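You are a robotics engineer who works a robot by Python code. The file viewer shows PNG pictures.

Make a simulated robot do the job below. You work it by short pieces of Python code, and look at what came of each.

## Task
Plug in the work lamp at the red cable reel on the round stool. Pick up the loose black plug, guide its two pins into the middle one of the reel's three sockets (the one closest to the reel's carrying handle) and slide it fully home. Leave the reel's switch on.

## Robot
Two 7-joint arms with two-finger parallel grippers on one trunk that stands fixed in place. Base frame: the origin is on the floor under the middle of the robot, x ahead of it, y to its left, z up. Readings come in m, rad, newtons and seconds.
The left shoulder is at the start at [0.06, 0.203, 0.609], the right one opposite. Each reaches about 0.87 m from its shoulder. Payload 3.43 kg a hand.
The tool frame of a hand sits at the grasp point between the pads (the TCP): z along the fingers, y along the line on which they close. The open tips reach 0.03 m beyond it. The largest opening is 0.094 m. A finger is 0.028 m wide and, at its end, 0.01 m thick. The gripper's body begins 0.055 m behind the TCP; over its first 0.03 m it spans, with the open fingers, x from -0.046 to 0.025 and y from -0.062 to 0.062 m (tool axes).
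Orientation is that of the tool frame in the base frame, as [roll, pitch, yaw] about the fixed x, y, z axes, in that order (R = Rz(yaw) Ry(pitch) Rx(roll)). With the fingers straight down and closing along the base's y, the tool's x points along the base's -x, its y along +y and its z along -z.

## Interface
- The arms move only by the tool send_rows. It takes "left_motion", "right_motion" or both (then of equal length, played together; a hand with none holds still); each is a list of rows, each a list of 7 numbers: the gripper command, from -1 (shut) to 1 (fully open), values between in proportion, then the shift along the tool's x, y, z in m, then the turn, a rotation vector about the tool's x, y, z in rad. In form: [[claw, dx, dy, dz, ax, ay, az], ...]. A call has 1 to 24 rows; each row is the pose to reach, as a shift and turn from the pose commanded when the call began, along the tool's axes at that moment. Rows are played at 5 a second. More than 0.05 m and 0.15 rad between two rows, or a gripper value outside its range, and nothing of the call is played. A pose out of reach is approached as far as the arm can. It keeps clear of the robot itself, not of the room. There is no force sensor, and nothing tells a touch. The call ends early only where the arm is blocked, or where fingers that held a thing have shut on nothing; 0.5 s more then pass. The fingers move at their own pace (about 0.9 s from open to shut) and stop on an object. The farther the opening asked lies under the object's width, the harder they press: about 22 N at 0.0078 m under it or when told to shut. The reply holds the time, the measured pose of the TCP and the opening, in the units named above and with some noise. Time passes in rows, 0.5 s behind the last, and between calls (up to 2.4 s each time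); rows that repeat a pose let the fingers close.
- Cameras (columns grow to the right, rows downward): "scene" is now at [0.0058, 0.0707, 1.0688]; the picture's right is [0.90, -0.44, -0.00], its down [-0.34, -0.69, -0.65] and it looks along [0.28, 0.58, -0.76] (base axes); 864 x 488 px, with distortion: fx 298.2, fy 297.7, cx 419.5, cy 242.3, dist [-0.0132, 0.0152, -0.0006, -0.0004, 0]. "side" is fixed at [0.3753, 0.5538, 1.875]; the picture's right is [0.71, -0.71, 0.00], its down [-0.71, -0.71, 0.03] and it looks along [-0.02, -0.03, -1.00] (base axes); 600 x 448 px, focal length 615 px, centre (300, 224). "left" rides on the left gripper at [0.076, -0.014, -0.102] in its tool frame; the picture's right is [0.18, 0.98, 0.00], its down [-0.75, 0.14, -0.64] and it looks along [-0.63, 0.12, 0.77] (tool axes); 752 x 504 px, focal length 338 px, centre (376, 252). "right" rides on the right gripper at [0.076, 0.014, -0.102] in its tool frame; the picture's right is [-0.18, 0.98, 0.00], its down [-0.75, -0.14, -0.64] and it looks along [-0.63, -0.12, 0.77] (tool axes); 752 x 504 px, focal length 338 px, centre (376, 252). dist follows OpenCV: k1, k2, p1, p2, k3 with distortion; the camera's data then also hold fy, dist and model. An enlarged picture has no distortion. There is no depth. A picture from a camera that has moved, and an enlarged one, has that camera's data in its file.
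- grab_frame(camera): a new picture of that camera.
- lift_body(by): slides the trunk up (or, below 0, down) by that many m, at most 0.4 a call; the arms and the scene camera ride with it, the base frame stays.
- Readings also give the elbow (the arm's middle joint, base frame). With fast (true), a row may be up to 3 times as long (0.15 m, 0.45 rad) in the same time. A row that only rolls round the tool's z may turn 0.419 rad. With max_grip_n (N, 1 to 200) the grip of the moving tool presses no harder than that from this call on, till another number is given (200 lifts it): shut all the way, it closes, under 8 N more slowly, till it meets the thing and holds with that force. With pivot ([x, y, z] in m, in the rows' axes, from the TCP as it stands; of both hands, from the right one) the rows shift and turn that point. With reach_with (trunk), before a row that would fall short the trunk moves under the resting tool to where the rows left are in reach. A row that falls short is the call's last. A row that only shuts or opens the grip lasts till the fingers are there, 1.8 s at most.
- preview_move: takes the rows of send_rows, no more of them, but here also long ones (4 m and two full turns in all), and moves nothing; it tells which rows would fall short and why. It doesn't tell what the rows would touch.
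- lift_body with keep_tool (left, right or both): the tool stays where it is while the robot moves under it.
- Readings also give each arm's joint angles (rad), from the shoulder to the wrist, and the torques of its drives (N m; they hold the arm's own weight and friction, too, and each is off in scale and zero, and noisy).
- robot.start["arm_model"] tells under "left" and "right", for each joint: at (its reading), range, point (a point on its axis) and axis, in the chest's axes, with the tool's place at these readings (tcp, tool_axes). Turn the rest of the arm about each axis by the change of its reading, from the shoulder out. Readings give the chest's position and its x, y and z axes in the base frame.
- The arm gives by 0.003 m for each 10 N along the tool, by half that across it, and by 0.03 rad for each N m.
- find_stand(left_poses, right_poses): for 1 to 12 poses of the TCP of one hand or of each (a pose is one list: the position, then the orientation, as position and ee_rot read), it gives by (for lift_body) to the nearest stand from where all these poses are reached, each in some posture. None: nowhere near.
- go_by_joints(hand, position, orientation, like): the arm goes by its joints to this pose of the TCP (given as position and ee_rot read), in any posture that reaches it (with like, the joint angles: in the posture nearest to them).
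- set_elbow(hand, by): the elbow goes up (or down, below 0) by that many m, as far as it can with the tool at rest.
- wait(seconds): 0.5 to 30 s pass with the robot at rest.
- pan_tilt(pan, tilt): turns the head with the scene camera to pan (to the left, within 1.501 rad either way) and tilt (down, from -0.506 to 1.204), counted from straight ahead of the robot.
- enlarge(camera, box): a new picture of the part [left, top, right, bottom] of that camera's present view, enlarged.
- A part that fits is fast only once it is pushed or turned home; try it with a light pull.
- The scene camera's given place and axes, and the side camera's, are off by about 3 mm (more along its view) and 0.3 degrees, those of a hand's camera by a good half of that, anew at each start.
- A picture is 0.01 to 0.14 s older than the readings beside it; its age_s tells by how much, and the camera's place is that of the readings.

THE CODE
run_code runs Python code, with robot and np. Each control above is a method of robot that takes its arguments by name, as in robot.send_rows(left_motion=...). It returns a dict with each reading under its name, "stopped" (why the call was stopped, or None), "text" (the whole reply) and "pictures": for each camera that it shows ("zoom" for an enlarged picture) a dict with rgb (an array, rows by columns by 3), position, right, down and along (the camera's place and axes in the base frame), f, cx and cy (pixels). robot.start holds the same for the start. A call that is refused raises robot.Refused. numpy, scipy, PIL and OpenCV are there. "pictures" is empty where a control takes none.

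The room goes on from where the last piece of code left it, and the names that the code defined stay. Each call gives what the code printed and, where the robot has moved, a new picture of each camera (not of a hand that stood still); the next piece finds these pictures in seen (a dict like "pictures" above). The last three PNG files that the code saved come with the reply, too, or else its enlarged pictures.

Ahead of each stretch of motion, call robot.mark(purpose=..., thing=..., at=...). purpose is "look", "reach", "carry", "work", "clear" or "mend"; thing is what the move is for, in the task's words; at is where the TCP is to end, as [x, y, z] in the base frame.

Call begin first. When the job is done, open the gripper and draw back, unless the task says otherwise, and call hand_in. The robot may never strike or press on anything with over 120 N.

Request:
begin()

```text
The code runs in /workdir/runs/start0.
time: 0.0
left_position: [0.3453, 0.4473, 0.7888]
left_ee_rot: [-3.14, -0.001, 3.141]
left_grip_width: 0.0941
left_joint angles: [0.34, -0.11, 0.012, 1.471, -0.33, 1.658, -0.377]
left_joint torques: [-2.66, -6.66, 1.84, -6.63, -0.03, -0.01, -0.01]
left_elbow: [0.0591, 0.3201, 0.9363]
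right_position: [0.3786, 0.0407, 0.809]
right_ee_rot: [3.14, 0.0, -3.142]
right_grip_width: 0.094
right_joint angles: [-0.728, 0.407, 0.192, 1.295, -0.29, 1.724, 0.909]
right_joint torques: [-3.28, -9.92, 2.17, -6.5, 0.01, -0.04, 0.04]
right_elbow: [0.1805, -0.1981, 0.9305]
trunk travel left (down, up): [-0.164, 0.086]
chest position: [0.0007, 0.0004, 0.6088]
chest axes: [[1.0, 0.0004, -0.0016], [-0.0004, 1.0, -0.0012], [0.0016, 0.0012, 1.0]]
head pan, tilt: [1.115, 0.866]
at 0 s; pictures: scene, right, left, side
```

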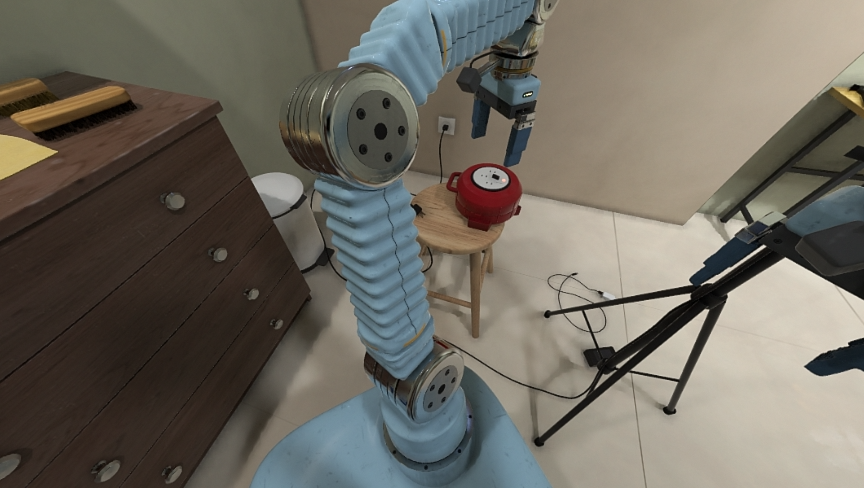

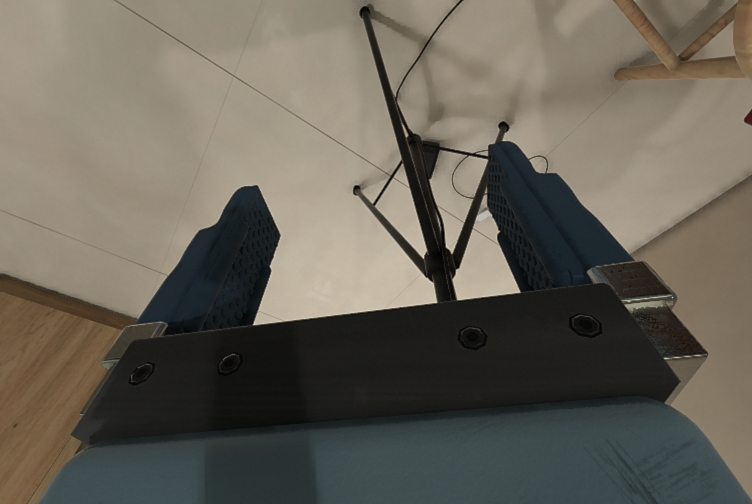

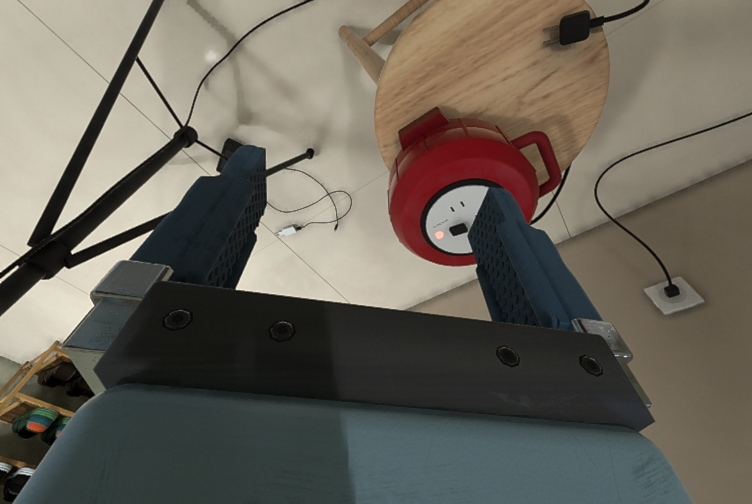

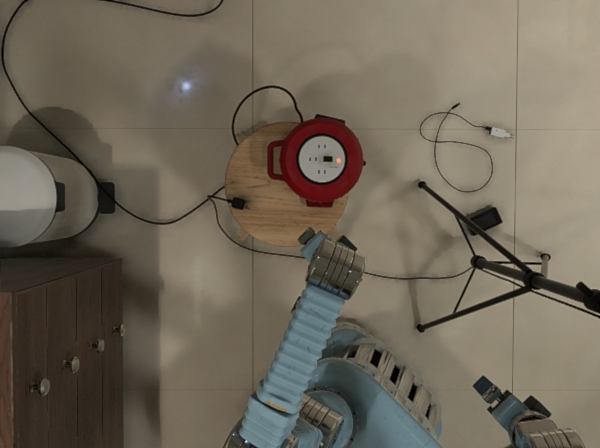

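```python
from PIL import Image
import cv2
print(robot.start.keys())
print(robot.start['text'])
print(robot.start['arm_model'])
for k,p in robot.start['pictures'].items():
    print(k,{a:b for a,b in p.items() if a!='rgb'})
Z={}
Z['side1']=robot.enlarge(camera='side',box=[270,115,370,205])['pictures']['zoom']
Z['side2']=robot.enlarge(camera='side',box=[190,165,290,240])['pictures']['zoom']
Z['left1']=robot.enlarge(camera='left',box=[515,0,640,84])['pictures']['zoom']
for k,p in Z.items():
    print(k,p['rgb'].shape,{a:b for a,b in p.items() if a!='rgb'})
```

```text
dict_keys(['stopped', 'text', 'time', 'left_position', 'left_ee_rot', 'left_grip_width', 'left_joint angles', 'left_joint torques', 'left_elbow', 'right_position', 'right_ee_rot', 'right_grip_width', 'right_joint angles', 'right_joint torques', 'right_elbow', 'trunk travel left (down, up)', 'chest position', 'chest axes', 'head pan, tilt', 'pictures', 'arm_model'])
time: 0.0
left_position: [0.3453, 0.4473, 0.7888]
left_ee_rot: [-3.14, -0.001, 3.141]
left_grip_width: 0.0941
left_joint angles: [0.34, -0.11, 0.012, 1.471, -0.33, 1.658, -0.377]
left_joint torques: [-2.66, -6.66, 1.84, -6.63, -0.03, -0.01, -0.01]
left_elbow: [0.0591, 0.3201, 0.9363]
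right_position: [0.3786, 0.0407, 0.809]
right_ee_rot: [3.14, 0.0, -3.142]
right_grip_width: 0.094
right_joint angles: [-0.728, 0.407, 0.192, 1.295, -0.29, 1.724, 0.909]
right_joint torques: [-3.28, -9.92, 2.17, -6.5, 0.01, -0.04, 0.04]
right_elbow: [0.1805, -0.1981, 0.9305]
trunk travel left (down, up): [-0.164, 0.086]
chest position: [0.0007, 0.0004, 0.6088]
chest axes: [[1.0, 0.0004, -0.0016], [-0.0004, 1.0, -0.0012], [0.0016, 0.0012, 1.0]]
head pan, tilt: [1.115, 0.866]
{'left': {'at': [0.34069, -0.11048, 0.01222, 1.47079, -0.33039, 1.65841, -0.37769], 'range': [[-2.25147, 2.25147], [-1.46608, 2.05949], [-2.56563, 2.56563], [0.03491, 2.56563], [-2.86234, 2.86234], [-2.00713, 2.00713], [-3.00197, 3.00197]], 'point': [[0.0593, 0.1467, -0.1507], [0.059, 0.2021, 0.0014], [0.0482, 0.2335, 0.0989], [0.0572, 0.3191, 0.3261], [0.1438, 0.3662, 0.3696], [0.3432, 0.4454, 0.389], [0.3433, 0.4455, 0.319]], 'axis': [[-0.0015, 0.3417, 0.9398], [-0.3336, 0.8858, -0.3227], [0.1054, -0.3051, -0.9465], [-0.3221, 0.89, -0.3227], [-0.9256, -0.3676, -0.0901], [-0.3691, 0.9294, 0.0005], [-0.0023, -0.0014, 1.0]], 'slides': [False, False, False, False, False, False, False], 'tcp': [0.3436, 0.4457, 0.184], 'tool_axes': [[-1.0, -0.0003, -0.0023], [-0.0003, 1.0, 0.0014], [0.0023, 0.0014, -1.0]]}, 'right': {'at': [-0.72745, 0.40596, 0.19216, 1.29538, -0.2899, 1.72439, 0.91019], 'range': [[-2.25147, 2.25147], [-1.46608, 2.05949], [-2.56563, 2.56563], [0.03491, 2.56563], [-2.86234, 2.86234], [-2.00713, 2.00713], [-3.00197, 3.00197]], 'point': [[0.0593, -0.1479, -0.1511], [0.059, -0.2036, 0.0009], [0.0892, -0.2107, 0.0991], [0.1797, -0.1971, 0.3242], [0.246, -0.1287, 0.3745], [0.3765, 0.0394, 0.408], [0.3767, 0.0395, 0.338]], 'axis': [[0.0015, 0.3441, -0.939], [-0.6654, 0.7013, 0.2559], [0.2935, -0.0695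, 0.9535], [-0.7842, 0.5529, 0.2817], [0.6059, 0.7802, 0.1555], [-0.7898, 0.6134, -0.0007], [0.0021, 0.0016, -1.0]], 'slides': [False, False, False, False, False, False, False], 'tcp': [0.377, 0.0397, 0.203], 'tool_axes': [[-1.0, -0.0003, -0.0021], [-0.0003, 1.0, 0.0016], [0.0021, 0.0016, -1.0]]}}
scene {'position': array([0.0058, 0.0707, 1.0688]), 'right': array([ 0.8982, -0.4395, -0.0009]), 'down': array([-0.3358, -0.685 , -0.6466]), 'along': array([ 0.2836,  0.5811, -0.7629]), 'f': 298.2, 'cx': 419.5, 'cy': 242.3, 'fy': 297.7, 'dist': array([-0.0132,  0.0152, -0.0006, -0.0004,  0.    ]), 'model': 'radial', 'age_s': 0.107}
right {'position': array([0.3046, 0.0555, 0.9117]), 'right': array([ 0.1816,  0.9833, -0.0011]), 'down': array([ 0.7545, -0.1387,  0.6415]), 'along': array([ 0.6307, -0.1173, -0.7672]), 'f': 337.9, 'cx': 376.0, 'cy': 252.0, 'age_s': 0.084}
left {'position': array([0.2684, 0.4343, 0.8917]), 'right': array([-0.1857,  0.9826, -0.0013]), 'down': array([0.7539, 0.1433, 0.6412]), 'along': array([ 0.6302,  0.118 , -0.7674]), 'f': 337.9, 'cx': 376.0, 'cy': 252.0, 'age_s': 0.089}
side {'position': array([0.3753, 0.5538, 1.875 ]), 'right': array([ 0.7074, -0.7068,  0.0037]), 'down': array([-0.7065, -0.7069,  0.034 ]), 'along': array([-0.0214, -0.0267, -0.9994]), 'f': 615.4, 'cx': 300.0, 'cy': 224.0, 'age_s': 0.103}
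side1 (448, 600, 3) {'position': array([0.3753, 0.5538, 1.875 ]), 'right': array([ 0.7074, -0.7068,  0.0037]), 'down': array([-0.7065, -0.7069,  0.034 ]), 'along': array([-0.0214, -0.0267, -0.9994]), 'f': 3063.5, 'cx': 200.4, 'cy': 542.6, 'age_s': 0.103}
side2 (448, 600, 3) {'position': array([0.3753, 0.5538, 1.875 ]), 'right': array([ 0.7074, -0.7068,  0.0037]), 'down': array([-0.7065, -0.7069,  0.034 ]), 'along': array([-0.0214, -0.0267, -0.9994]), 'f': 3676.2, 'cx': 658.4, 'cy': 352.4, 'age_s': 0.103}
left1 (504, 752, 3) {'position': array([0.2684, 0.4343, 0.8917]), 'right': array([-0.1857,  0.9826, -0.0013]), 'down': array([0.7539, 0.1433, 0.6412]), 'along': array([ 0.6302,  0.118 , -0.7674]), 'f': 2027.7, 'cx': -833.0, 'cy': 1512.0, 'age_s': 0.089}
at 0 s; pictures: 002_zoom.png, 003_zoom.png, 004_zoom.png
```

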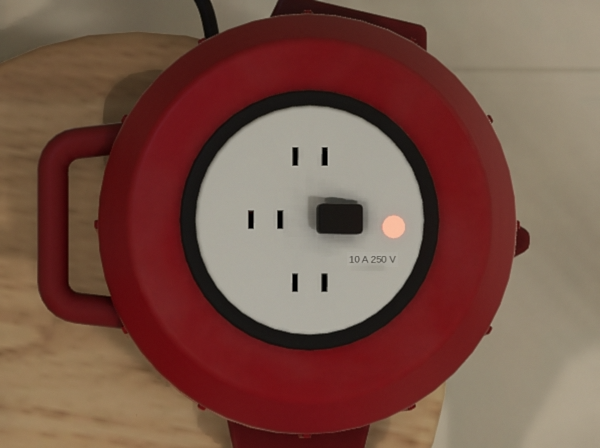

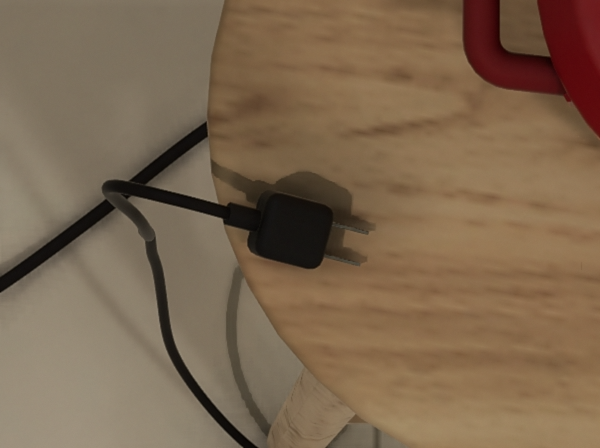

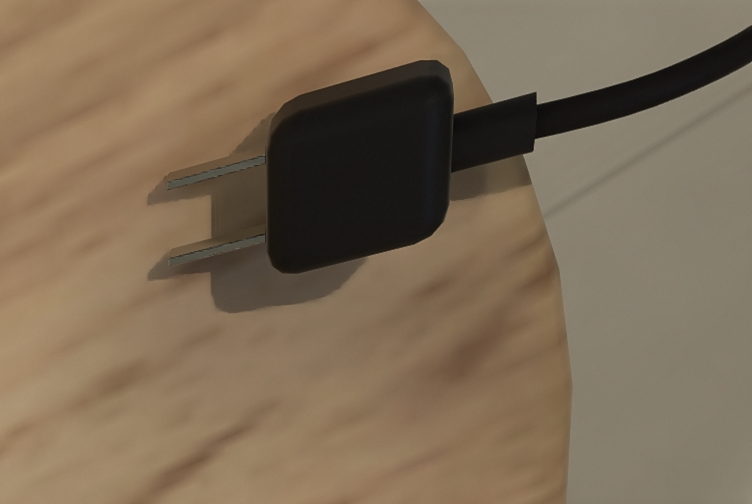

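```python
Z['scene1']=robot.enlarge(camera='scene',box=[400,150,544,232])['pictures']['zoom']
Z['left2']=robot.enlarge(camera='left',box=[400,170,525,254])['pictures']['zoom']
Z['left3']=robot.enlarge(camera='left',box=[330,0,752,282])['pictures']['zoom']
for k,p in Z.items():
    print(k,p['rgb'].shape,{a:b for a,b in p.items() if a!='rgb'})
```

```text
side1 (448, 600, 3) {'position': array([0.3753, 0.5538, 1.875 ]), 'right': array([ 0.7074, -0.7068,  0.0037]), 'down': array([-0.7065, -0.7069,  0.034 ]), 'along': array([-0.0214, -0.0267, -0.9994]), 'f': 3063.5, 'cx': 200.4, 'cy': 542.6, 'age_s': 0.103}
side2 (448, 600, 3) {'position': array([0.3753, 0.5538, 1.875 ]), 'right': array([ 0.7074, -0.7068,  0.0037]), 'down': array([-0.7065, -0.7069,  0.034 ]), 'along': array([-0.0214, -0.0267, -0.9994]), 'f': 3676.2, 'cx': 658.4, 'cy': 352.4, 'age_s': 0.103}
left1 (504, 752, 3) {'position': array([0.2684, 0.4343, 0.8917]), 'right': array([-0.1857,  0.9826, -0.0013]), 'down': array([0.7539, 0.1433, 0.6412]), 'along': array([ 0.6302,  0.118 , -0.7674]), 'f': 2027.7, 'cx': -833.0, 'cy': 1512.0, 'age_s': 0.089}
scene1 (486, 864, 3) {'position': array([0.0058, 0.0707, 1.0688]), 'right': array([ 0.8982, -0.4395, -0.0009]), 'down': array([-0.3358, -0.685 , -0.6466]), 'along': array([ 0.2836,  0.5811, -0.7629]), 'f': 1762.2, 'cx': 120.9, 'cy': 547.2, 'age_s': 0.107}
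left2 (504, 752, 3) {'position': array([0.2684, 0.4343, 0.8917]), 'right': array([-0.1857,  0.9826, -0.0013]), 'down': array([0.7539, 0.1433, 0.6412]), 'along': array([ 0.6302,  0.118 , -0.7674]), 'f': 2027.7, 'cx': -143.0, 'cy': 492.0, 'age_s': 0.089}
left3 (504, 752, 3) {'position': array([0.2684, 0.4343, 0.8917]), 'right': array([-0.1857,  0.9826, -0.0013]), 'down': array([0.7539, 0.1433, 0.6412]), 'along': array([ 0.6302,  0.118 , -0.7674]), 'f': 602.2, 'cx': 82.0, 'cy': 449.1, 'age_s': 0.089}
at 0 s; pictures: 005_zoom.png, 006_zoom.png, 007_zoom.png
```

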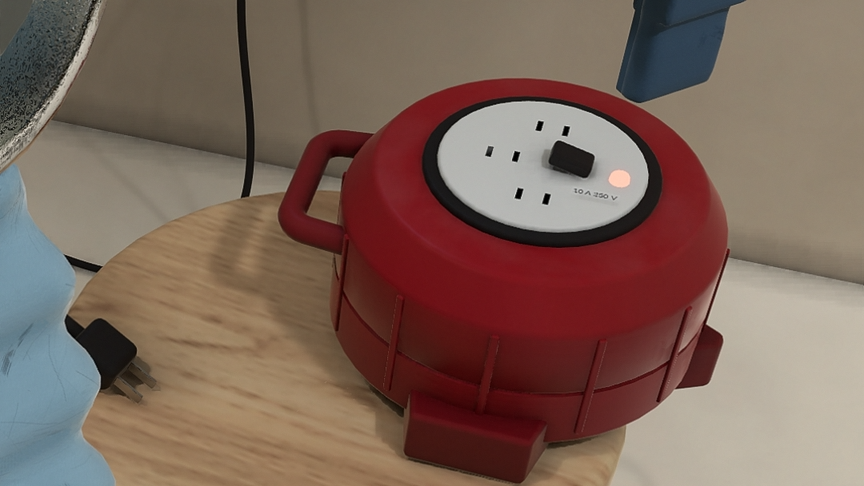

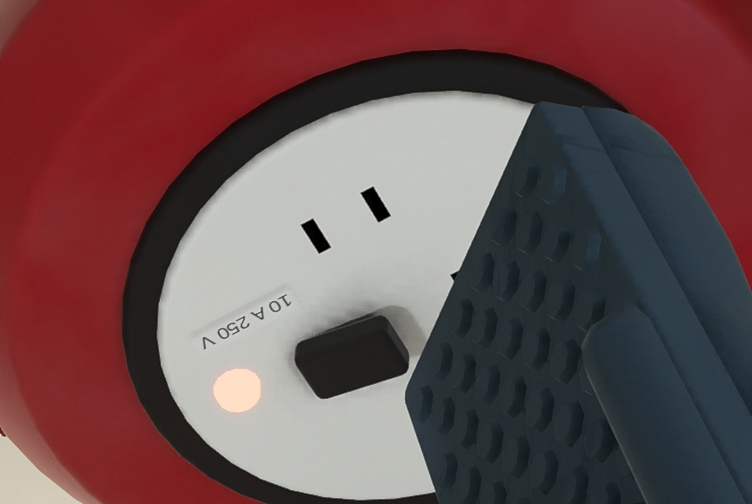

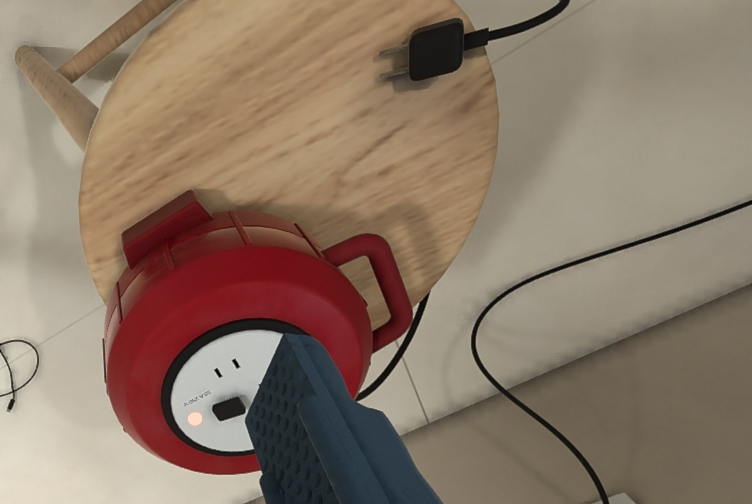

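```python
from scipy.spatial.transform import Rotation as Rot
from scipy.optimize import least_squares
np.set_printoptions(precision=4,suppress=True,linewidth=150)
def ray(p,uv):
    d=np.array(p['along'])+np.array(p['right'])*(uv[0]-p['cx'])/p['f']+np.array(p['down'])*(uv[1]-p['cy'])/p.get('fy',p['f'])
    return np.array(p['position']),d/np.linalg.norm(d)
def proj(p,X):
    d=np.asarray(X,float)-p['position']
    z=d@p['along']
    return np.stack([p['cx']+p['f']*(d@p['right'])/z,p['cy']+p.get('fy',p['f'])*(d@p['down'])/z],-1)
def tri(obs):
    A=np.zeros((3,3));b=np.zeros(3);rs=[]
    for p,uv in obs:
        o,d=ray(p,uv);M=np.eye(3)-np.outer(d,d);A+=M;b+=M@o;rs.append((o,M))
    X=np.linalg.solve(A,b)
    return X,np.array([np.linalg.norm(M@(X-o)) for o,M in rs])
def onz(p,uv,z):
    o,d=ray(p,uv);return o+d*(z-o[2])/d[2]
def cent(p,uv,r,thr=70):
    g=p['rgb'].astype(float).mean(2)
    x0,y0=int(uv[0]),int(uv[1])
    s=g[y0-r:y0+r+1,x0-r:x0+r+1]
    w=(s<thr).astype(np.uint8)
    n,l=cv2.connectedComponents(w)
    w=(l==l[r,r])
    ys,xs=np.nonzero(w)
    return np.array([xs.mean()+x0-r,ys.mean()+y0-r])
sd=[(295,282),(324.5,282),(250.5,219.5),(280,219.5),(295,156),(324.5,156)]
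sc=[(519,193.5),(546.5,199),(489,151.5),(516,156.5),(540,126),(566,131)]
lf=[(375,204),(316,236)]
sd=[cent(Z['side1'],u,13) for u in sd];sc=[cent(Z['scene1'],u,10,90) for u in sc];lf=[cent(Z['left2'],u,25) for u in lf]
print(sd,sc,lf)
for i in range(6):
    print(i,tri([(Z['side1'],sd[i]),(Z['scene1'],sc[i])]))
for i in range(2):
    print(i,'side-left',tri([(Z['side1'],sd[i]),(Z['left2'],lf[i])]),'scene-left',tri([(Z['scene1'],sc[i]),(Z['left2'],lf[i])]))
print('pin tips')
print(tri([(Z['side2'],(368,231)),(Z['left1'],(169,262))]),tri([(Z['side2'],(360,263)),(Z['left1'],(167,186))]))
print(tri([(Z['side2'],(368,231)),(Z['scene1'],(156,381))]),tri([(Z['side2'],(360,263)),(Z['scene1'],(140,395))]))
print('pin roots')
print(tri([(Z['side2'],(333,223)),(Z['left1'],(265,238))]),tri([(Z['side2'],(325,255)),(Z['left1'],(265,160))]))
print('relief end',tri([(Z['side2'],(226,212)),(Z['left1'],(536,122))]))
for k,b in [('side2',(200,160,400,300)),('scene1',(40,290,200,420))]:
    im=Z[k]['rgb'][b[1]:b[3],b[0]:b[2]]
    im=(255*(im/255.)**0.5).astype(np.uint8)
    Image.fromarray(cv2.resize(im,None,fx=5,fy=5,interpolation=cv2.INTER_CUBIC)).save(k+'_c.png')
Image.fromarray((255*(Z['left1']['rgb']/255.)**0.5).astype(np.uint8)).save('l1.png')
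```

```text
[array([294.5, 282. ]), array([324., 282.]), array([250.5, 219. ]), array([280.0116, 219.1047]), array([295., 156.]), array([324., 156.])] [array([518.5667, 193.3667]), array([546.0172, 198.6897]), array([489.1224, 151.2245]), array([515.537 , 156.1111]), array([539.0962, 125.6923]), array([565.3929, 130.6607])] [array([375.2156, 203.9644]), array([315.3864, 235.5269])]
0 (array([0.4538, 0.57  , 0.5576]), array([0.0012, 0.0012]))
1 (array([0.4627, 0.5611, 0.5578]), array([0.0013, 0.0013]))
2 (array([0.4595, 0.6024, 0.5573]), array([0.0013, 0.0013]))
3 (array([0.4683, 0.5935, 0.5576]), array([0.0014, 0.0014]))
4 (array([0.4918, 0.6081, 0.5576]), array([0.0014, 0.0014]))
5 (array([0.5007, 0.5993, 0.5577]), array([0.0014, 0.0014]))
0 side-left (array([0.4543, 0.5698, 0.5568]), array([0.0007, 0.0007])) scene-left (array([0.4525, 0.5698, 0.5585]), array([0.0005, 0.0005]))
1 side-left (array([0.4633, 0.5608, 0.5567]), array([0.0007, 0.0007])) scene-left (array([0.4612, 0.5607, 0.5589]), array([0.0005, 0.0005]))
pin tips
(array([0.2974, 0.6288, 0.4517]), array([0.0012, 0.0012])) (array([0.2865, 0.6222, 0.4525]), array([0.0012, 0.0012]))
(array([0.2982, 0.6286, 0.4536]), array([0.0005, 0.0005])) (array([0.2868, 0.6223, 0.4543]), array([0.0011, 0.0011]))
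pin roots
(array([0.2904, 0.64  , 0.4608]), array([0.0014, 0.0014])) (array([0.2795, 0.6334, 0.4617]), array([0.0014, 0.0014]))
relief end (array([0.2654, 0.6708, 0.4732]), array([0.0012, 0.0012]))
at 0 s; pictures: side2_c.png, scene1_c.png, l1.png
```

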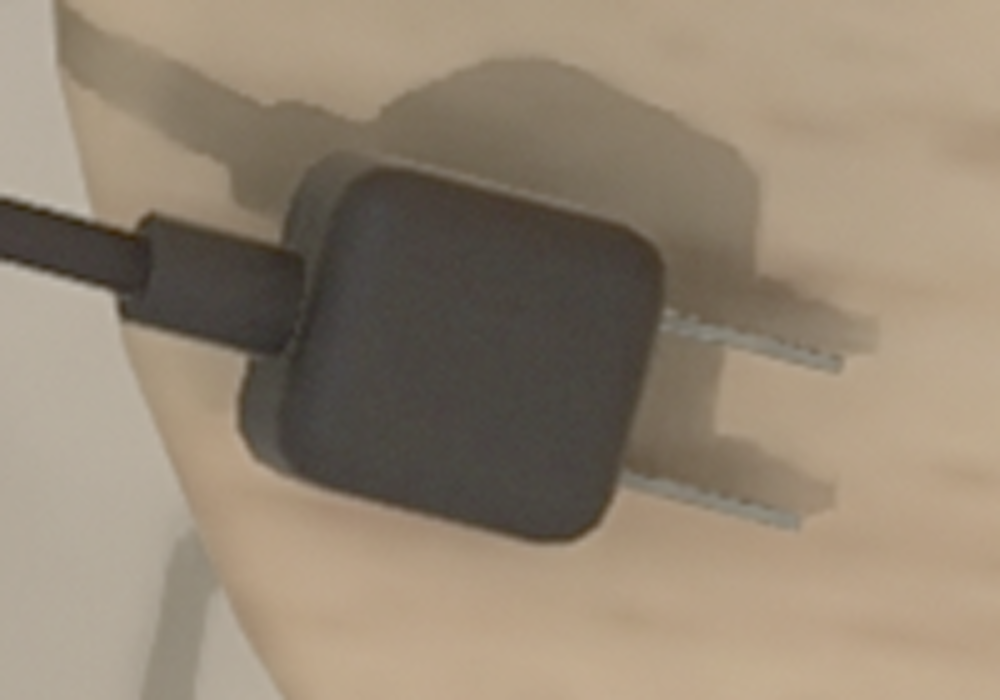

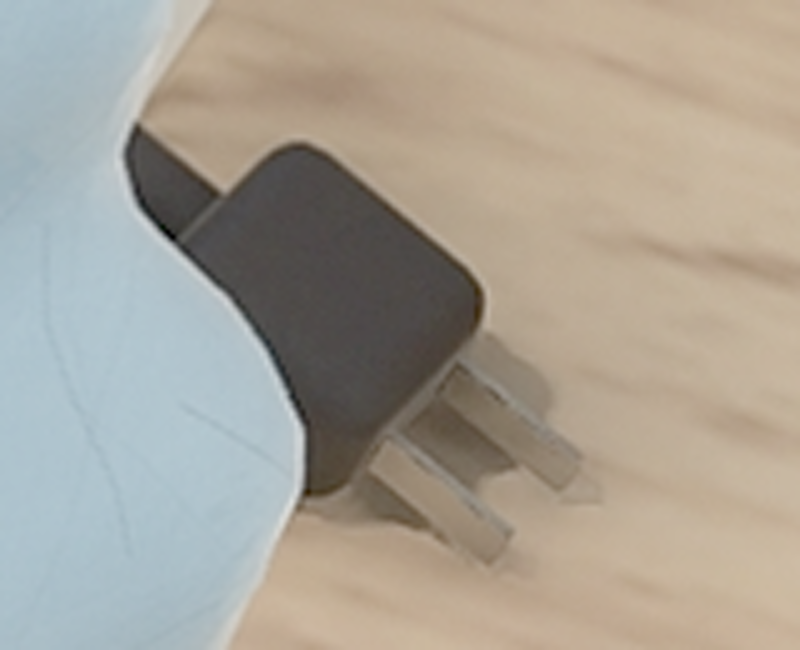

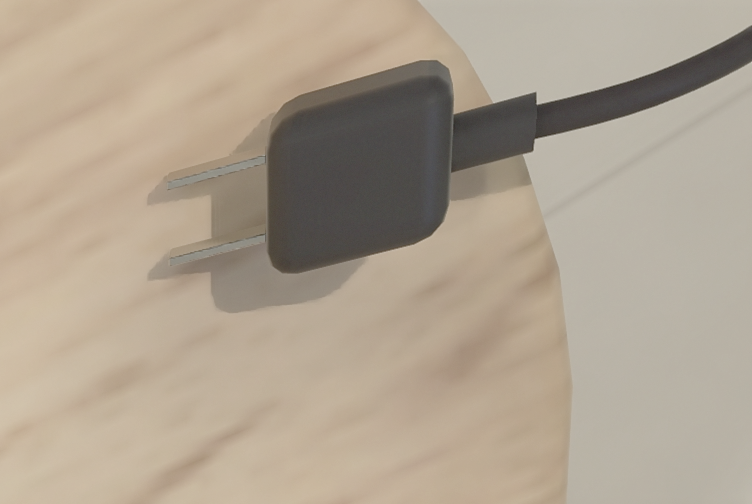

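```python
def gam(im,g=0.6): return (255*(im/255.)**g).astype(np.uint8)
def crop(p,b,s,name,g=0.6,grid=None):
    im=gam(p['rgb'][b[1]:b[3],b[0]:b[2]],g)
    im=cv2.resize(im,None,fx=s,fy=s,interpolation=cv2.INTER_CUBIC)
    Image.fromarray(im).save(name)
Z['scene2']=robot.enlarge(camera='scene',box=[430,90,574,172])['pictures']['zoom']
crop(Z['scene2'],(0,0,864,486),1.5,'a.png')
crop(Z['scene1'],(470,110,650,220),6,'b.png')
crop(Z['left2'],(270,280,450,420),6,'c.png',0.45)
```

```text
at 0 s; pictures: a.png, b.png, c.png
```

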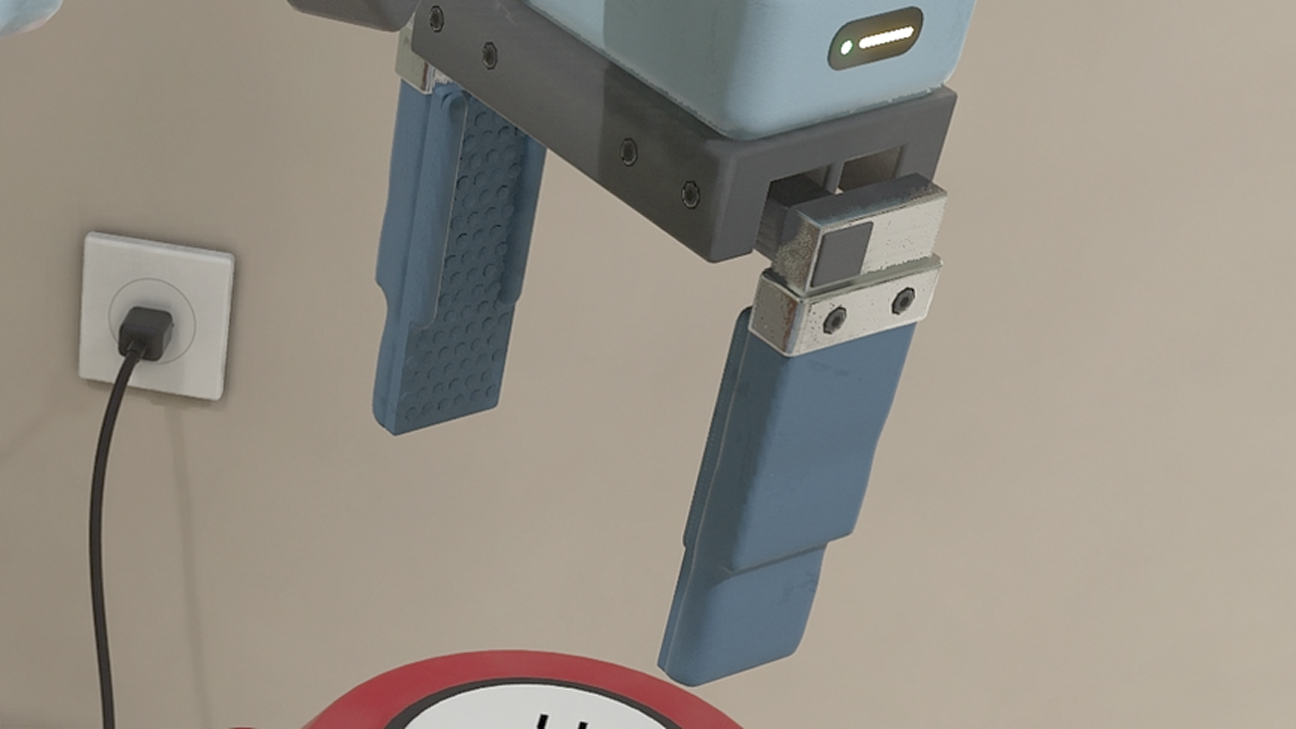

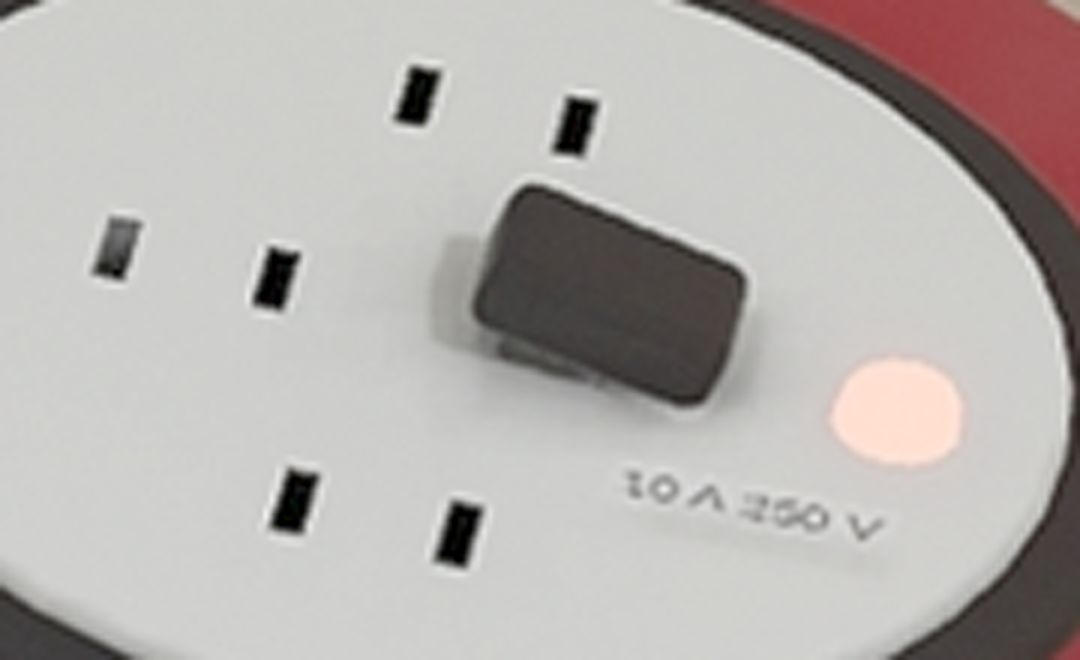

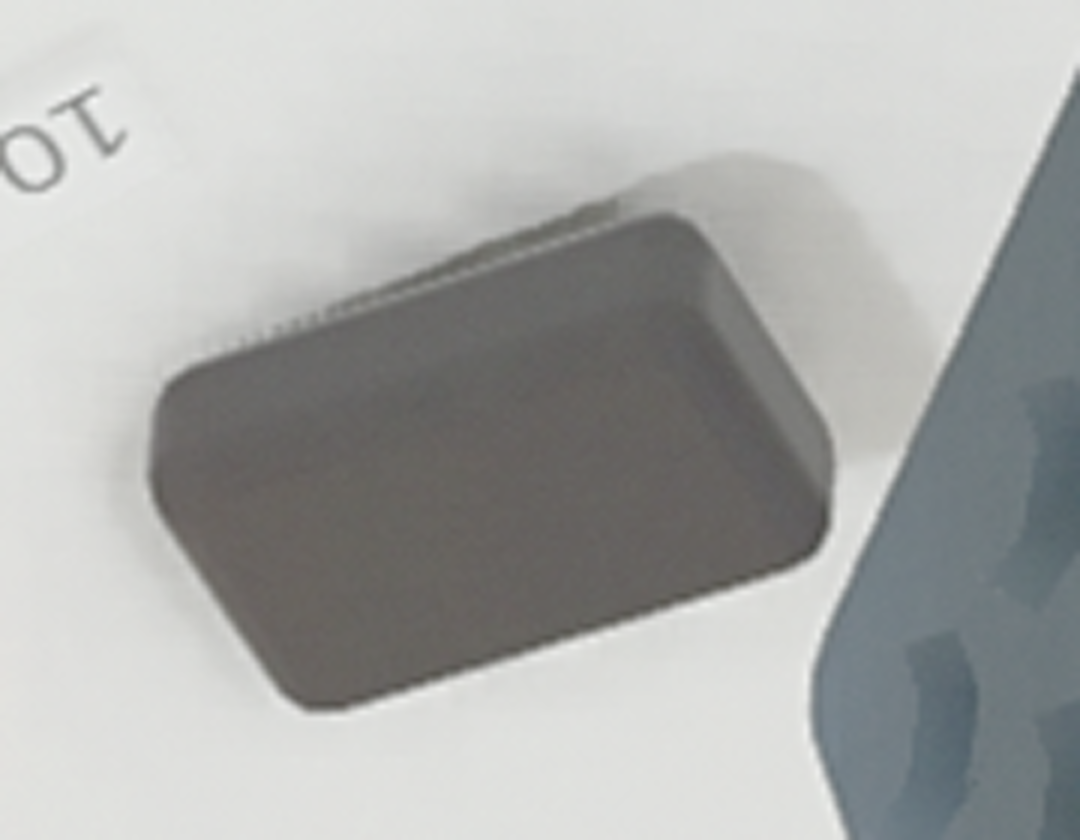

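```python
def mask_blob(p,uv,thr,op):
    g=p['rgb'].astype(float).max(2)
    w=(cv2.GaussianBlur(g,(0,0),0.7)<thr).astype(np.uint8)
    if op: w=cv2.morphologyEx(w,cv2.MORPH_OPEN,cv2.getStructuringElement(cv2.MORPH_ELLIPSE,(op,op)))
    n,l=cv2.connectedComponents(w)
    return l==l[uv[1],uv[0]]
def planes(p,m,angs):
    ys,xs=np.nonzero(m);out=[]
    for a in np.radians(angs):
        c,s=np.cos(a),np.sin(a)
        h=np.max(c*(xs-p['cx'])+s*(ys-p['cy']))+0.3
        n=c*p['right']+s*p['down']-h/p['f']*p['along'];n/=np.linalg.norm(n)
        out.append((n,n@p['position']))
    return out
def boxres(pl,c,R,h,r):
    return np.array([n@c+np.abs(n@R)@(np.array(h)-r)+r-d for n,d in pl])
mS=mask_blob(Z['side2'],(290,230),55,27);mL=mask_blob(Z['left1'],(360,170),75,61);mC=mask_blob(Z['scene1'],(108,350),65,21)
ims=[]
for k,m,b in [('side2',mS,(220,170,360,290)),('left1',mL,(220,40,500,280)),('scene1',mC,(50,300,176,408))]:
    im=gam(Z[k]['rgb']).copy();e=m^cv2.erode(m.astype(np.uint8),np.ones((3,3))).astype(bool);im[e]=(0,255,0)
    ims.append(cv2.resize(im[b[1]:b[3],b[0]:b[2]],(560,480),interpolation=cv2.INTER_NEAREST))
Image.fromarray(np.hstack(ims)).save('a.png')
# switch
A=np.arange(0,360,10)
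sw=[planes(Z['side1'],mask_blob(Z['side1'],(340,219),70,5),A),planes(Z['left2'],mask_blob(Z['left2'],(350,360),90,9),A),planes(Z['scene1'],mask_blob(Z['scene1'],(570,158),90,7),A)]
# camera offsets so that slot 0/1 agree
X0=tri([(Z['side1'],(sd[0]+sd[1])/2),(Z['left2'],(lf[0]+lf[1])/2),(Z['scene1'],(sc[0]+sc[1])/2)])[0];print(X0)
def off(p,uv,X):
    o,d=ray(p,uv);return (np.eye(3)-np.outer(d,d))@(X-o)
offs=[off(Z['side1'],(sd[0]+sd[1])/2,X0),off(Z['left2'],(lf[0]+lf[1])/2,X0),off(Z['scene1'],(sc[0]+sc[1])/2,X0)];print(offs)
def f(x):
    R=Rot.from_euler('ZY',[-np.pi/4,x[3]]).as_matrix()
    return np.concatenate([boxres(pl,x[:3]-o,R,x[4:7],x[7]) for pl,o in zip(sw,offs)])*1000
s=least_squares(f,[0.486,0.575,0.561,0.2,0.01,0.006,0.003,0.001],x_scale=0.001);print(s.x,np.std(s.fun))
slots=np.array([onz(Z['side1'],u,X0[2])+offs[0] for u in sd]);print(slots)
```

```text
[0.4582 0.5656 0.5576]
[array([-0.001 ,  0.0008, -0.0001]), array([ 0.0002, -0.    ,  0.0001]), array([ 0.0008, -0.0008, -0.    ])]
[0.4863 0.5762 0.5613 0.2018 0.0101 0.0071 0.0046 0.0038] 0.3160239487349135
[[0.4537 0.57   0.5575]
 [0.4627 0.5611 0.5575]
 [0.4594 0.6025 0.5575]
 [0.4683 0.5935 0.5575]
 [0.4919 0.608  0.5575]
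 [0.5007 0.5993 0.5575]]
at 0 s; pictures: a.png
```

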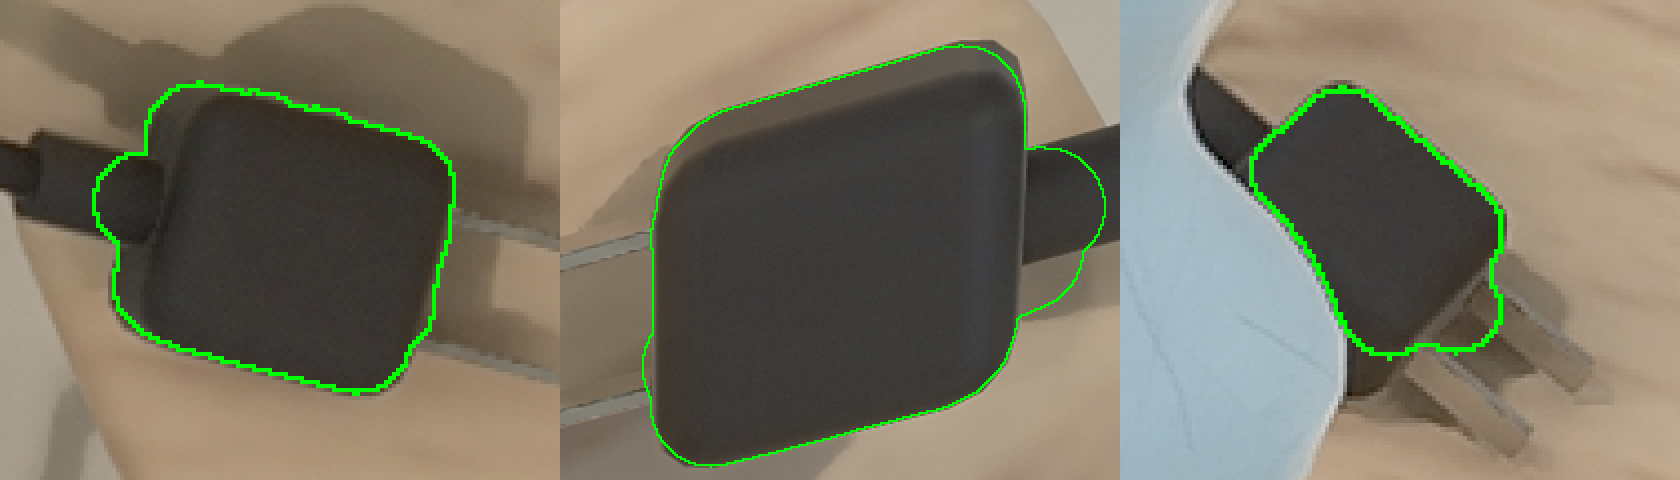

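```python
def uncrop(pts,o,s): return (np.array(pts,float)+0.5)/s-0.5+np.array(o)
def sil_dist(p,uv,c,R,h,r):
    o,d=ray(p,uv);o=R.T@(o-c);d=R.T@d
    t0=-o@d;t=t0+np.linspace(-0.03,0.03,601)
    q=np.abs(o+t[:,None]*d)-(np.array(h)-r)
    return np.min(np.linalg.norm(np.maximum(q,0),axis=1)+np.minimum(q.max(1),0))-r
def pt_res(p,uv,X):
    o,d=ray(p,uv);v=X-o;v=v-d*(v@d);return np.array([v@p['right'],v@p['down']])
oS=uncrop([(340,152),(400,163),(500,188),(620,218),(655,240),(666,275),(660,320),(622,470),(605,518),(575,542),(540,543),(400,510),(295,480),(255,455),(238,420),(245,375),(285,240),(300,190),(320,162)],(200,160),5)
oL=np.array([(438,60),(448,66),(454,90),(453,112),(451,172),(446,222),(432,238),(415,245),(290,273),(278,271),(268,258),(265,235),(266,155),(272,120),(285,103),(300,96),(420,61)],float)
oC=uncrop([(295,142),(320,146),(470,268),(486,300),(482,330),(460,355),(345,480),(320,495),(220,195),(275,150)],(40,290),5)
tS=uncrop([(845,363),(802,522)],(200,160),5);tL=np.array([(170,262),(168,186)]);tC=uncrop([(582,458),(512,533),(562,492),(490,567)],(40,290),5)
# plug frame: x toward pins, y along pin separation (left), z thickness (up)
def f(x):
    c=x[:3];R=Rot.from_euler('ZYX',x[3:6]).as_matrix();h=x[6:9];r=x[9];pl=x[10];pw=x[11];rl=x[12]
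    oo=[x[13:16],np.zeros(3),x[16:19]];res=[]
    for k,o,pts,tp in zip(['side2','left1','scene1'],oo,[oS,oL,oC],[tS,tL,tC]):
        res+= [sil_dist(Z[k],u,c-o,R,h,r) for u in pts]
        for u,(sy,sz) in zip(tp,[(1,1),(-1,1),(1,-1),(-1,-1)]):
            res+=list(2*pt_res(Z[k],u,c-o+R@[h[0]+pl,sy*0.00635,sz*pw]))
    res+=list(pt_res(Z['side2'],uncrop((135,262),(200,160),5),c-oo[0]+R@[-h[0]-rl,0,0]))
    res+=list(pt_res(Z['left1'],(535,122),c+R@[-h[0]-rl,0,0]))
    res+=list(0.2*(oo[0]-offs[0]))+list(0.2*(oo[2]-offs[2]))
    return np.array(res)*1000
s=least_squares(f,[0.278,0.648,0.464,-1.02,0.35,0,0.015,0.014,0.009,0.004,0.016,0.003,0.014]+[0]*6,x_scale=[.001]*3+[.05]*3+[.001]*13,diff_step=None)
print(s.x,np.std(s.fun),np.degrees(s.x[3:6]));PX=s.x.copy()
Pc=PX[:3];PR=Rot.from_euler('ZYX',PX[3:6]).as_matrix();Ph=PX[6:9];Pr=PX[9]
print('lowest body',Pc[2]-np.abs(PR[2])@(Ph-Pr)-Pr,'pin low',(Pc+PR@[Ph[0]+PX[10],0,-PX[11]]))
# finger geometry in tool frame
Rl=Rot.from_euler('xyz',robot.start['left_ee_rot']).as_matrix();pl_=np.array(robot.start['left_position'])
def on_tool_y(p,uv,y,pos=pl_,R=Rl):
    o,d=ray(p,uv);o=R.T@(o-pos);d=R.T@d;return o+d*(y-o[1])/d[1]
for u in [(537,102),(405,398)]: print(on_tool_y(Z['left2'],u,0.047))
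for u in [(395,436),(497,405),(513,305),(410,325),(545,150),(443,95)]: print(on_tool_y(Z['scene2'],uncrop(u,(0,0),1.5),0.047))
# cable
Z['left0']=robot.start['pictures']['left'];Z['side0']=robot.start['pictures']['side']
for u in [(600,19),(620,17),(635,10),(647,2)]:
    best=min([(tri([(Z['left0'],u),(Z['side2'],(226+(110-226)*t,212+(186-212)*t))])) for t in np.linspace(0,1,60)],key=lambda a:abs(a[1][0]-0.0012))
    o,d=ray(Z['left0'],u);n=PR[:,1];print(o+d*((Pc-o)@n)/(d@n),best)
```

```text
[ 0.2763  0.6487  0.4657 -1.0492  0.4096 -0.0162  0.0138  0.0129  0.0091  0.0048  0.0159  0.0032  0.0122 -0.0025 -0.0005  0.0004 -0.0004  0.0009
  0.0003] 0.18826879885678166 [-60.115   23.4673  -0.9308]
lowest body 0.4532556464411139 pin low [0.2892 0.6261 0.4509]
[0.0165 0.047  0.0243]
[-0.0098  0.047   0.0239]
[0.0166 0.047  0.0284]
[-0.0097  0.047   0.0278]
[-0.0091  0.047   0.0045]
[0.0171 0.047  0.0028]
[-0.0101  0.047  -0.0284]
[ 0.0175  0.047  -0.0449]
[0.2639 0.6699 0.4664] (array([0.2625, 0.6781, 0.4521]), array([0.0013, 0.0013]))
[0.2589 0.679  0.4835] (array([0.26  , 0.6797, 0.482 ]), array([0.0012, 0.0012]))
[0.2509 0.6926 0.4791] (array([0.2493, 0.6995, 0.4684]), array([0.0012, 0.0012]))
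[0.2423 0.707  0.4681] (array([0.2438, 0.7045, 0.4717]), array([0.0013, 0.0013]))
at 0 s; pictures: none, as the robot has not moved
```

```python
from scipy.spatial.transform import Slerp
def toolR(yaw,tilt):
    # tool x heads along yaw; tool z leans from straight down toward that heading by tilt
    h=np.array([np.cos(yaw),np.sin(yaw),0]);dn=np.array([0,0,-1.])
    z=dn*np.cos(tilt)+h*np.sin(tilt);x=h*np.cos(tilt)-dn*np.sin(tilt)
    return np.stack([x,np.cross(z,x),z],1)
cmd={'p':pl_.copy(),'R':Rl.copy()}
def torows(poses):
    return [[float(g)]+list(map(float,cmd['R'].T@(p-cmd['p'])))+list(map(float,Rot.from_matrix(cmd['R'].T@R).as_rotvec())) for g,p,R in poses]
def meas(r): return np.array(r['left_position']),Rot.from_euler('xyz',r['left_ee_rot']).as_matrix()
def play(poses,**k):
    global last
    r=robot.send_rows(left_motion=torows(poses),**k);last=r
    cmd['p'],cmd['R']=poses[-1][1].copy(),poses[-1][2].copy()
    p,R=meas(r)
    print('stopped',r['stopped'],'t',r['time'],'pos',p,'err',p-cmd['p'],'rot err',Rot.from_matrix(R@cmd['R'].T).as_rotvec(),'w',r['left_grip_width'])
    print(' q',r['left_joint angles'],'tau',r['left_joint torques'],'elbow',r['left_elbow'],'chest',r['chest position'])
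    return r
def gw(w): return 2*w/0.094-1
def ease(n):
    t=np.arange(1,n+1)/n;a=0.25
    v=1/(1-a)
    return np.where(t<a,v*t*t/(2*a),np.where(t>1-a,1-v*(1-t)**2/(2*a),v*(t-a/2)))
def bez(P,s):
    P=[np.array(p,float) for p in P]
    while len(P)>1: P=[(1-s)*a+s*b for a,b in zip(P[:-1],P[1:])]
    return P[0]
def path(ctrl,R1,g0,g1,n):
    sl=Slerp([0,1],Rot.from_matrix([cmd['R'],R1]))
    return [(g0+(g1-g0)*s,bez([cmd['p']]+ctrl,s),sl(min(s,1)).as_matrix()) for s in ease(n)]
C1=np.array([0.017,0,0.028])
Rg=toolR(PX[3],np.radians(33))
pg=Pc+PR@[0.001,0,0.004]-Rg@C1
print('grasp',pg,'low corner',pg+Rg@[-0.0105,0,0.03])
pre=pg-0.05*Rg[:,2]+[0,0,0.015]
P1=path([pre-0.07*Rg[:,2]+[0.03,-0.06,0.08],pre],Rg,1,gw(0.055),22)
print(robot.preview_move(left_motion=torows(P1+[(0,pg,Rg)]))['text'])
S=(slots[2]+slots[3])/2
Ri=toolR(np.radians(225),-np.radians(35));pi_=S+[0,0,0.013]-Ri@C1
print(S,pi_)
print(robot.preview_move(left_motion=torows([P1[7],P1[14],P1[-1],(0,pg,Rg),(0,pg+[0,0,0.12],Rg),(0,pi_+[0,0,0.05],Ri),(0,pi_,Ri)]))['text'])
```

```text
grasp [0.2629 0.6721 0.4832] low corner [0.2666 0.6656 0.4523]
every row is in reach
[0.4638 0.598  0.5575] [0.4623 0.5965 0.6032]
every row is in reach
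at 0 s; pictures: scene, side
```

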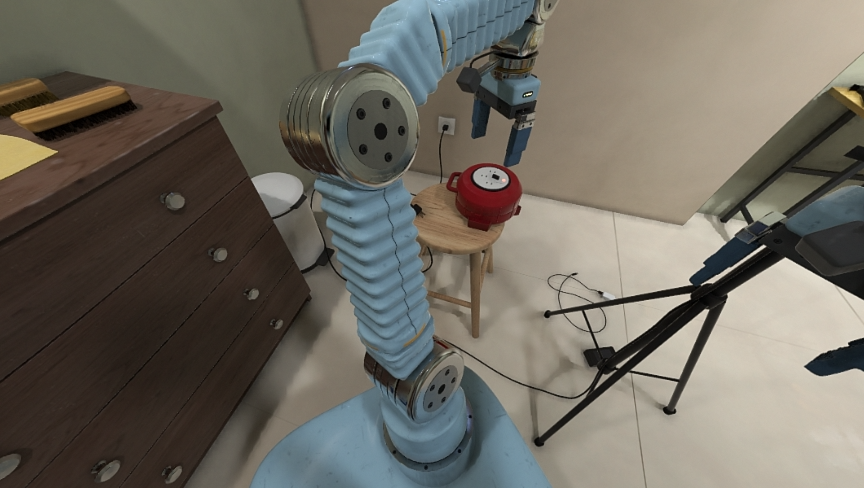

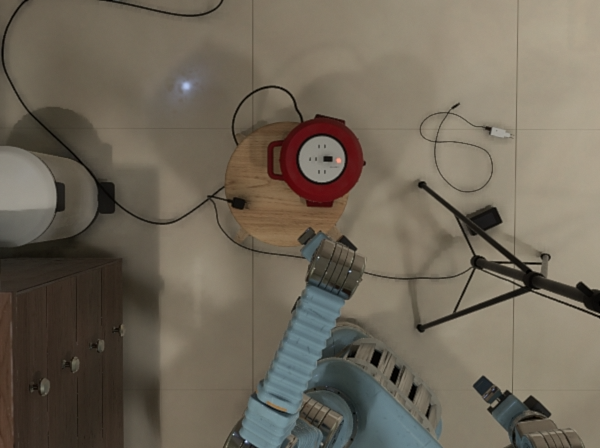

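```python
robot.mark(purpose='reach',thing='loose black plug',at=list(map(float,pg)))
r=play(P1)
def zoom_at(cam,X,full,w=None):
    H,W=full['rgb'].shape[:2];w=w or int(np.ceil(W/6));h=int(round(w*H/W))
    u=proj(full,X);l=int(np.clip(u[0]-w/2,0,W-w));t=int(np.clip(u[1]-h/2,0,H-h))
    return robot.enlarge(camera=cam,box=[l,t,l+w,t+h])['pictures']['zoom']
Lf=robot.grab_frame(camera='left')['pictures']['left'];rpre=r
Z['left4']=zoom_at('left',Pc,Lf,150)
Image.fromarray(gam(Z['left4']['rgb'])).save('a.png')
```

```text
stopped None t 5.7 pos [0.2497 0.6946 0.5422] err [ 0.0004 -0.0011  0.002 ] rot err [0.0023 0.0039 0.0008] w 0.0543
 q [1.054, 0.602, -0.503, 1.018, 0.567, 1.709, 0.588] tau [-2.65, -15.7, -0.99, -6.43, 0.25, 0.79, -0.03] elbow [0.1538, 0.4837, 0.7886] chest [0.0013, 0.0008, 0.6085]
at 6 s; pictures: scene, left, side, a.png
```

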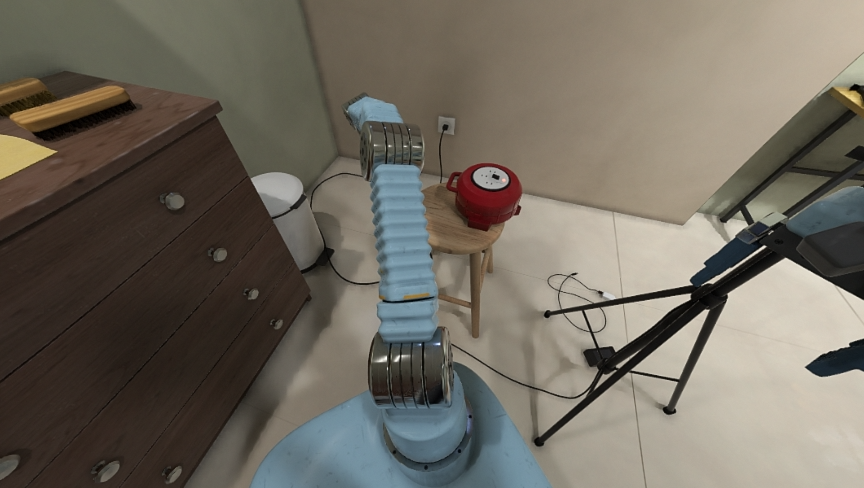

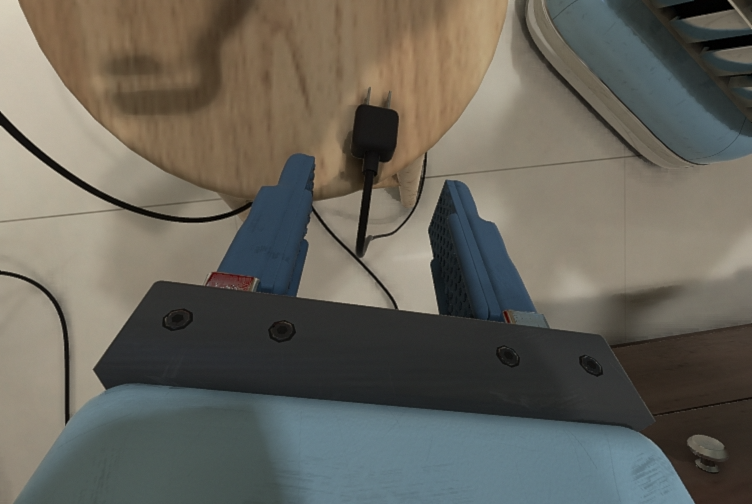

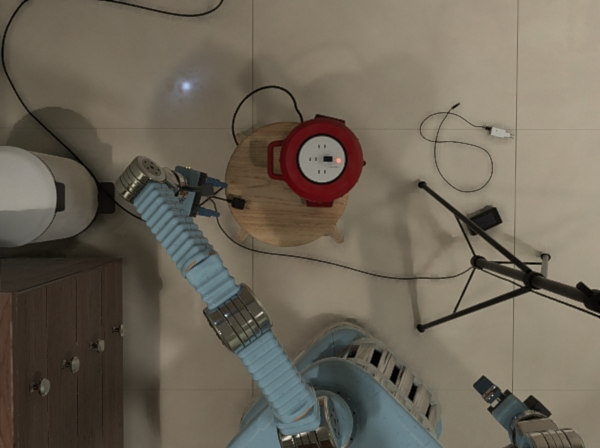

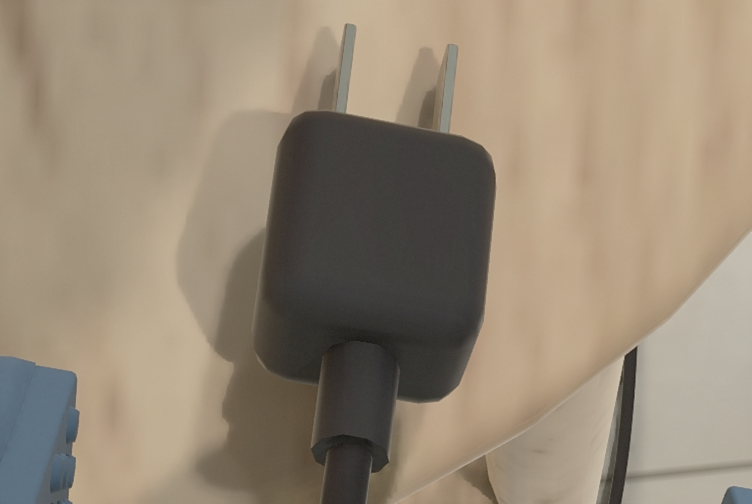

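```python
o4=np.array([(303,111),(332,111),(400,123),(460,136),(484,146),(492,158),(496,182),(491,250),(484,322),(459,386),(440,401),(415,403),(300,381),(268,371),(254,350),(253,332),(265,235),(278,146),(291,120)],float)
t4=np.array([(350.5,24),(452,44)])
def f(x):
    c=x[:3];R=Rot.from_euler('ZYX',x[3:6]).as_matrix();h=x[6:9];r=x[9];pl=x[10];pw=x[11];rl=x[12]
    oo=[x[13:16],x[19:22],x[16:19],np.zeros(3)];res=[]
    for k,o,pts,tp in zip(['side2','left1','scene1','left4'],oo,[oS,oL,oC,o4],[tS,tL,tC,t4]):
        w=3 if k=='left4' else 1
        res+= [w*sil_dist(Z[k],u,c-o,R,h,r) for u in pts]
        for u,(sy,sz) in zip(tp,[(1,1),(-1,1),(1,-1),(-1,-1)]):
            res+=list(2*w*pt_res(Z[k],u,c-o+R@[h[0]+pl,sy*0.00635,sz*pw]))
    res+=list(pt_res(Z['side2'],uncrop((135,262),(200,160),5),c-oo[0]+R@[-h[0]-rl,0,0]))
    res+=list(pt_res(Z['left1'],(535,122),c-oo[1]+R@[-h[0]-rl,0,0]))
    res+=list(3*pt_res(Z['left4'],(350,455),c+R@[-h[0]-rl,0,0]))
    res+=list(0.15*(oo[0]-offs[0]))+list(0.15*(oo[2]-offs[2]))+list(0.15*oo[1])
    return np.array(res)*1000
s=least_squares(f,list(PX)+[0]*3,x_scale=[.001]*3+[.05]*3+[.001]*16)
print(s.x,np.std(s.fun),np.degrees(s.x[3:6]));PX2=s.x.copy()
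Pc=PX2[:3];PR=Rot.from_euler('ZYX',PX2[3:6]).as_matrix();Ph=PX2[6:9];Pr=PX2[9]
print('lowest body',Pc[2]-np.abs(PR[2])@(Ph-Pr)-Pr,Pc[2]-np.abs(PR[2])@(Ph),'pin low',(Pc+PR@[Ph[0]+PX2[10],0,-PX2[11]]))
for i in range(4):
    g=robot.grab_frame(camera='left');print({k:v for k,v in g.items() if k not in('pictures',)},g['pictures']['left']['position'],g['pictures']['left']['along'])
print(Z['left4']['position'],Z['left4']['along'])
Z['left5']=robot.enlarge(camera='left',box=[260,120,500,281])['pictures']['zoom']
Z['side3']=robot.enlarge(camera='side',box=[170,160,270,235])['pictures']['zoom']
crop(Z['left5'],(0,0,752,504),1.5,'a.png');crop(Z['side3'],(0,0,600,448),2,'b.png')
```

```text
[ 0.2767  0.6492  0.4646 -1.0448  0.4113  0.0011  0.0138  0.0129  0.0098  0.0047  0.016   0.0032  0.0123 -0.0019 -0.0002  0.0014 -0.0006  0.
  0.0008  0.0005  0.0003 -0.0007] 0.22924625943455082 [-59.8603  23.5641   0.0627]
lowest body 0.45150560361277453 0.4500042089670221 pin low [0.2898 0.6267 0.4497]
{'stopped': None, 'text': 'taken', 'taken': ''} [0.2657 0.6954 0.6692] [-0.1613  0.037  -0.9862]
{'stopped': None, 'text': 'taken', 'taken': ''} [0.2657 0.6954 0.6692] [-0.1613  0.037  -0.9862]
{'stopped': None, 'text': 'taken', 'taken': ''} [0.2657 0.6954 0.6692] [-0.1613  0.037  -0.9862]
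{'stopped': None, 'text': 'taken', 'taken': ''} [0.2657 0.6954 0.6692] [-0.1613  0.037  -0.9862]
[0.2657 0.6954 0.6692] [-0.1613  0.037  -0.9862]
at 6 s; pictures: a.png, b.png
```

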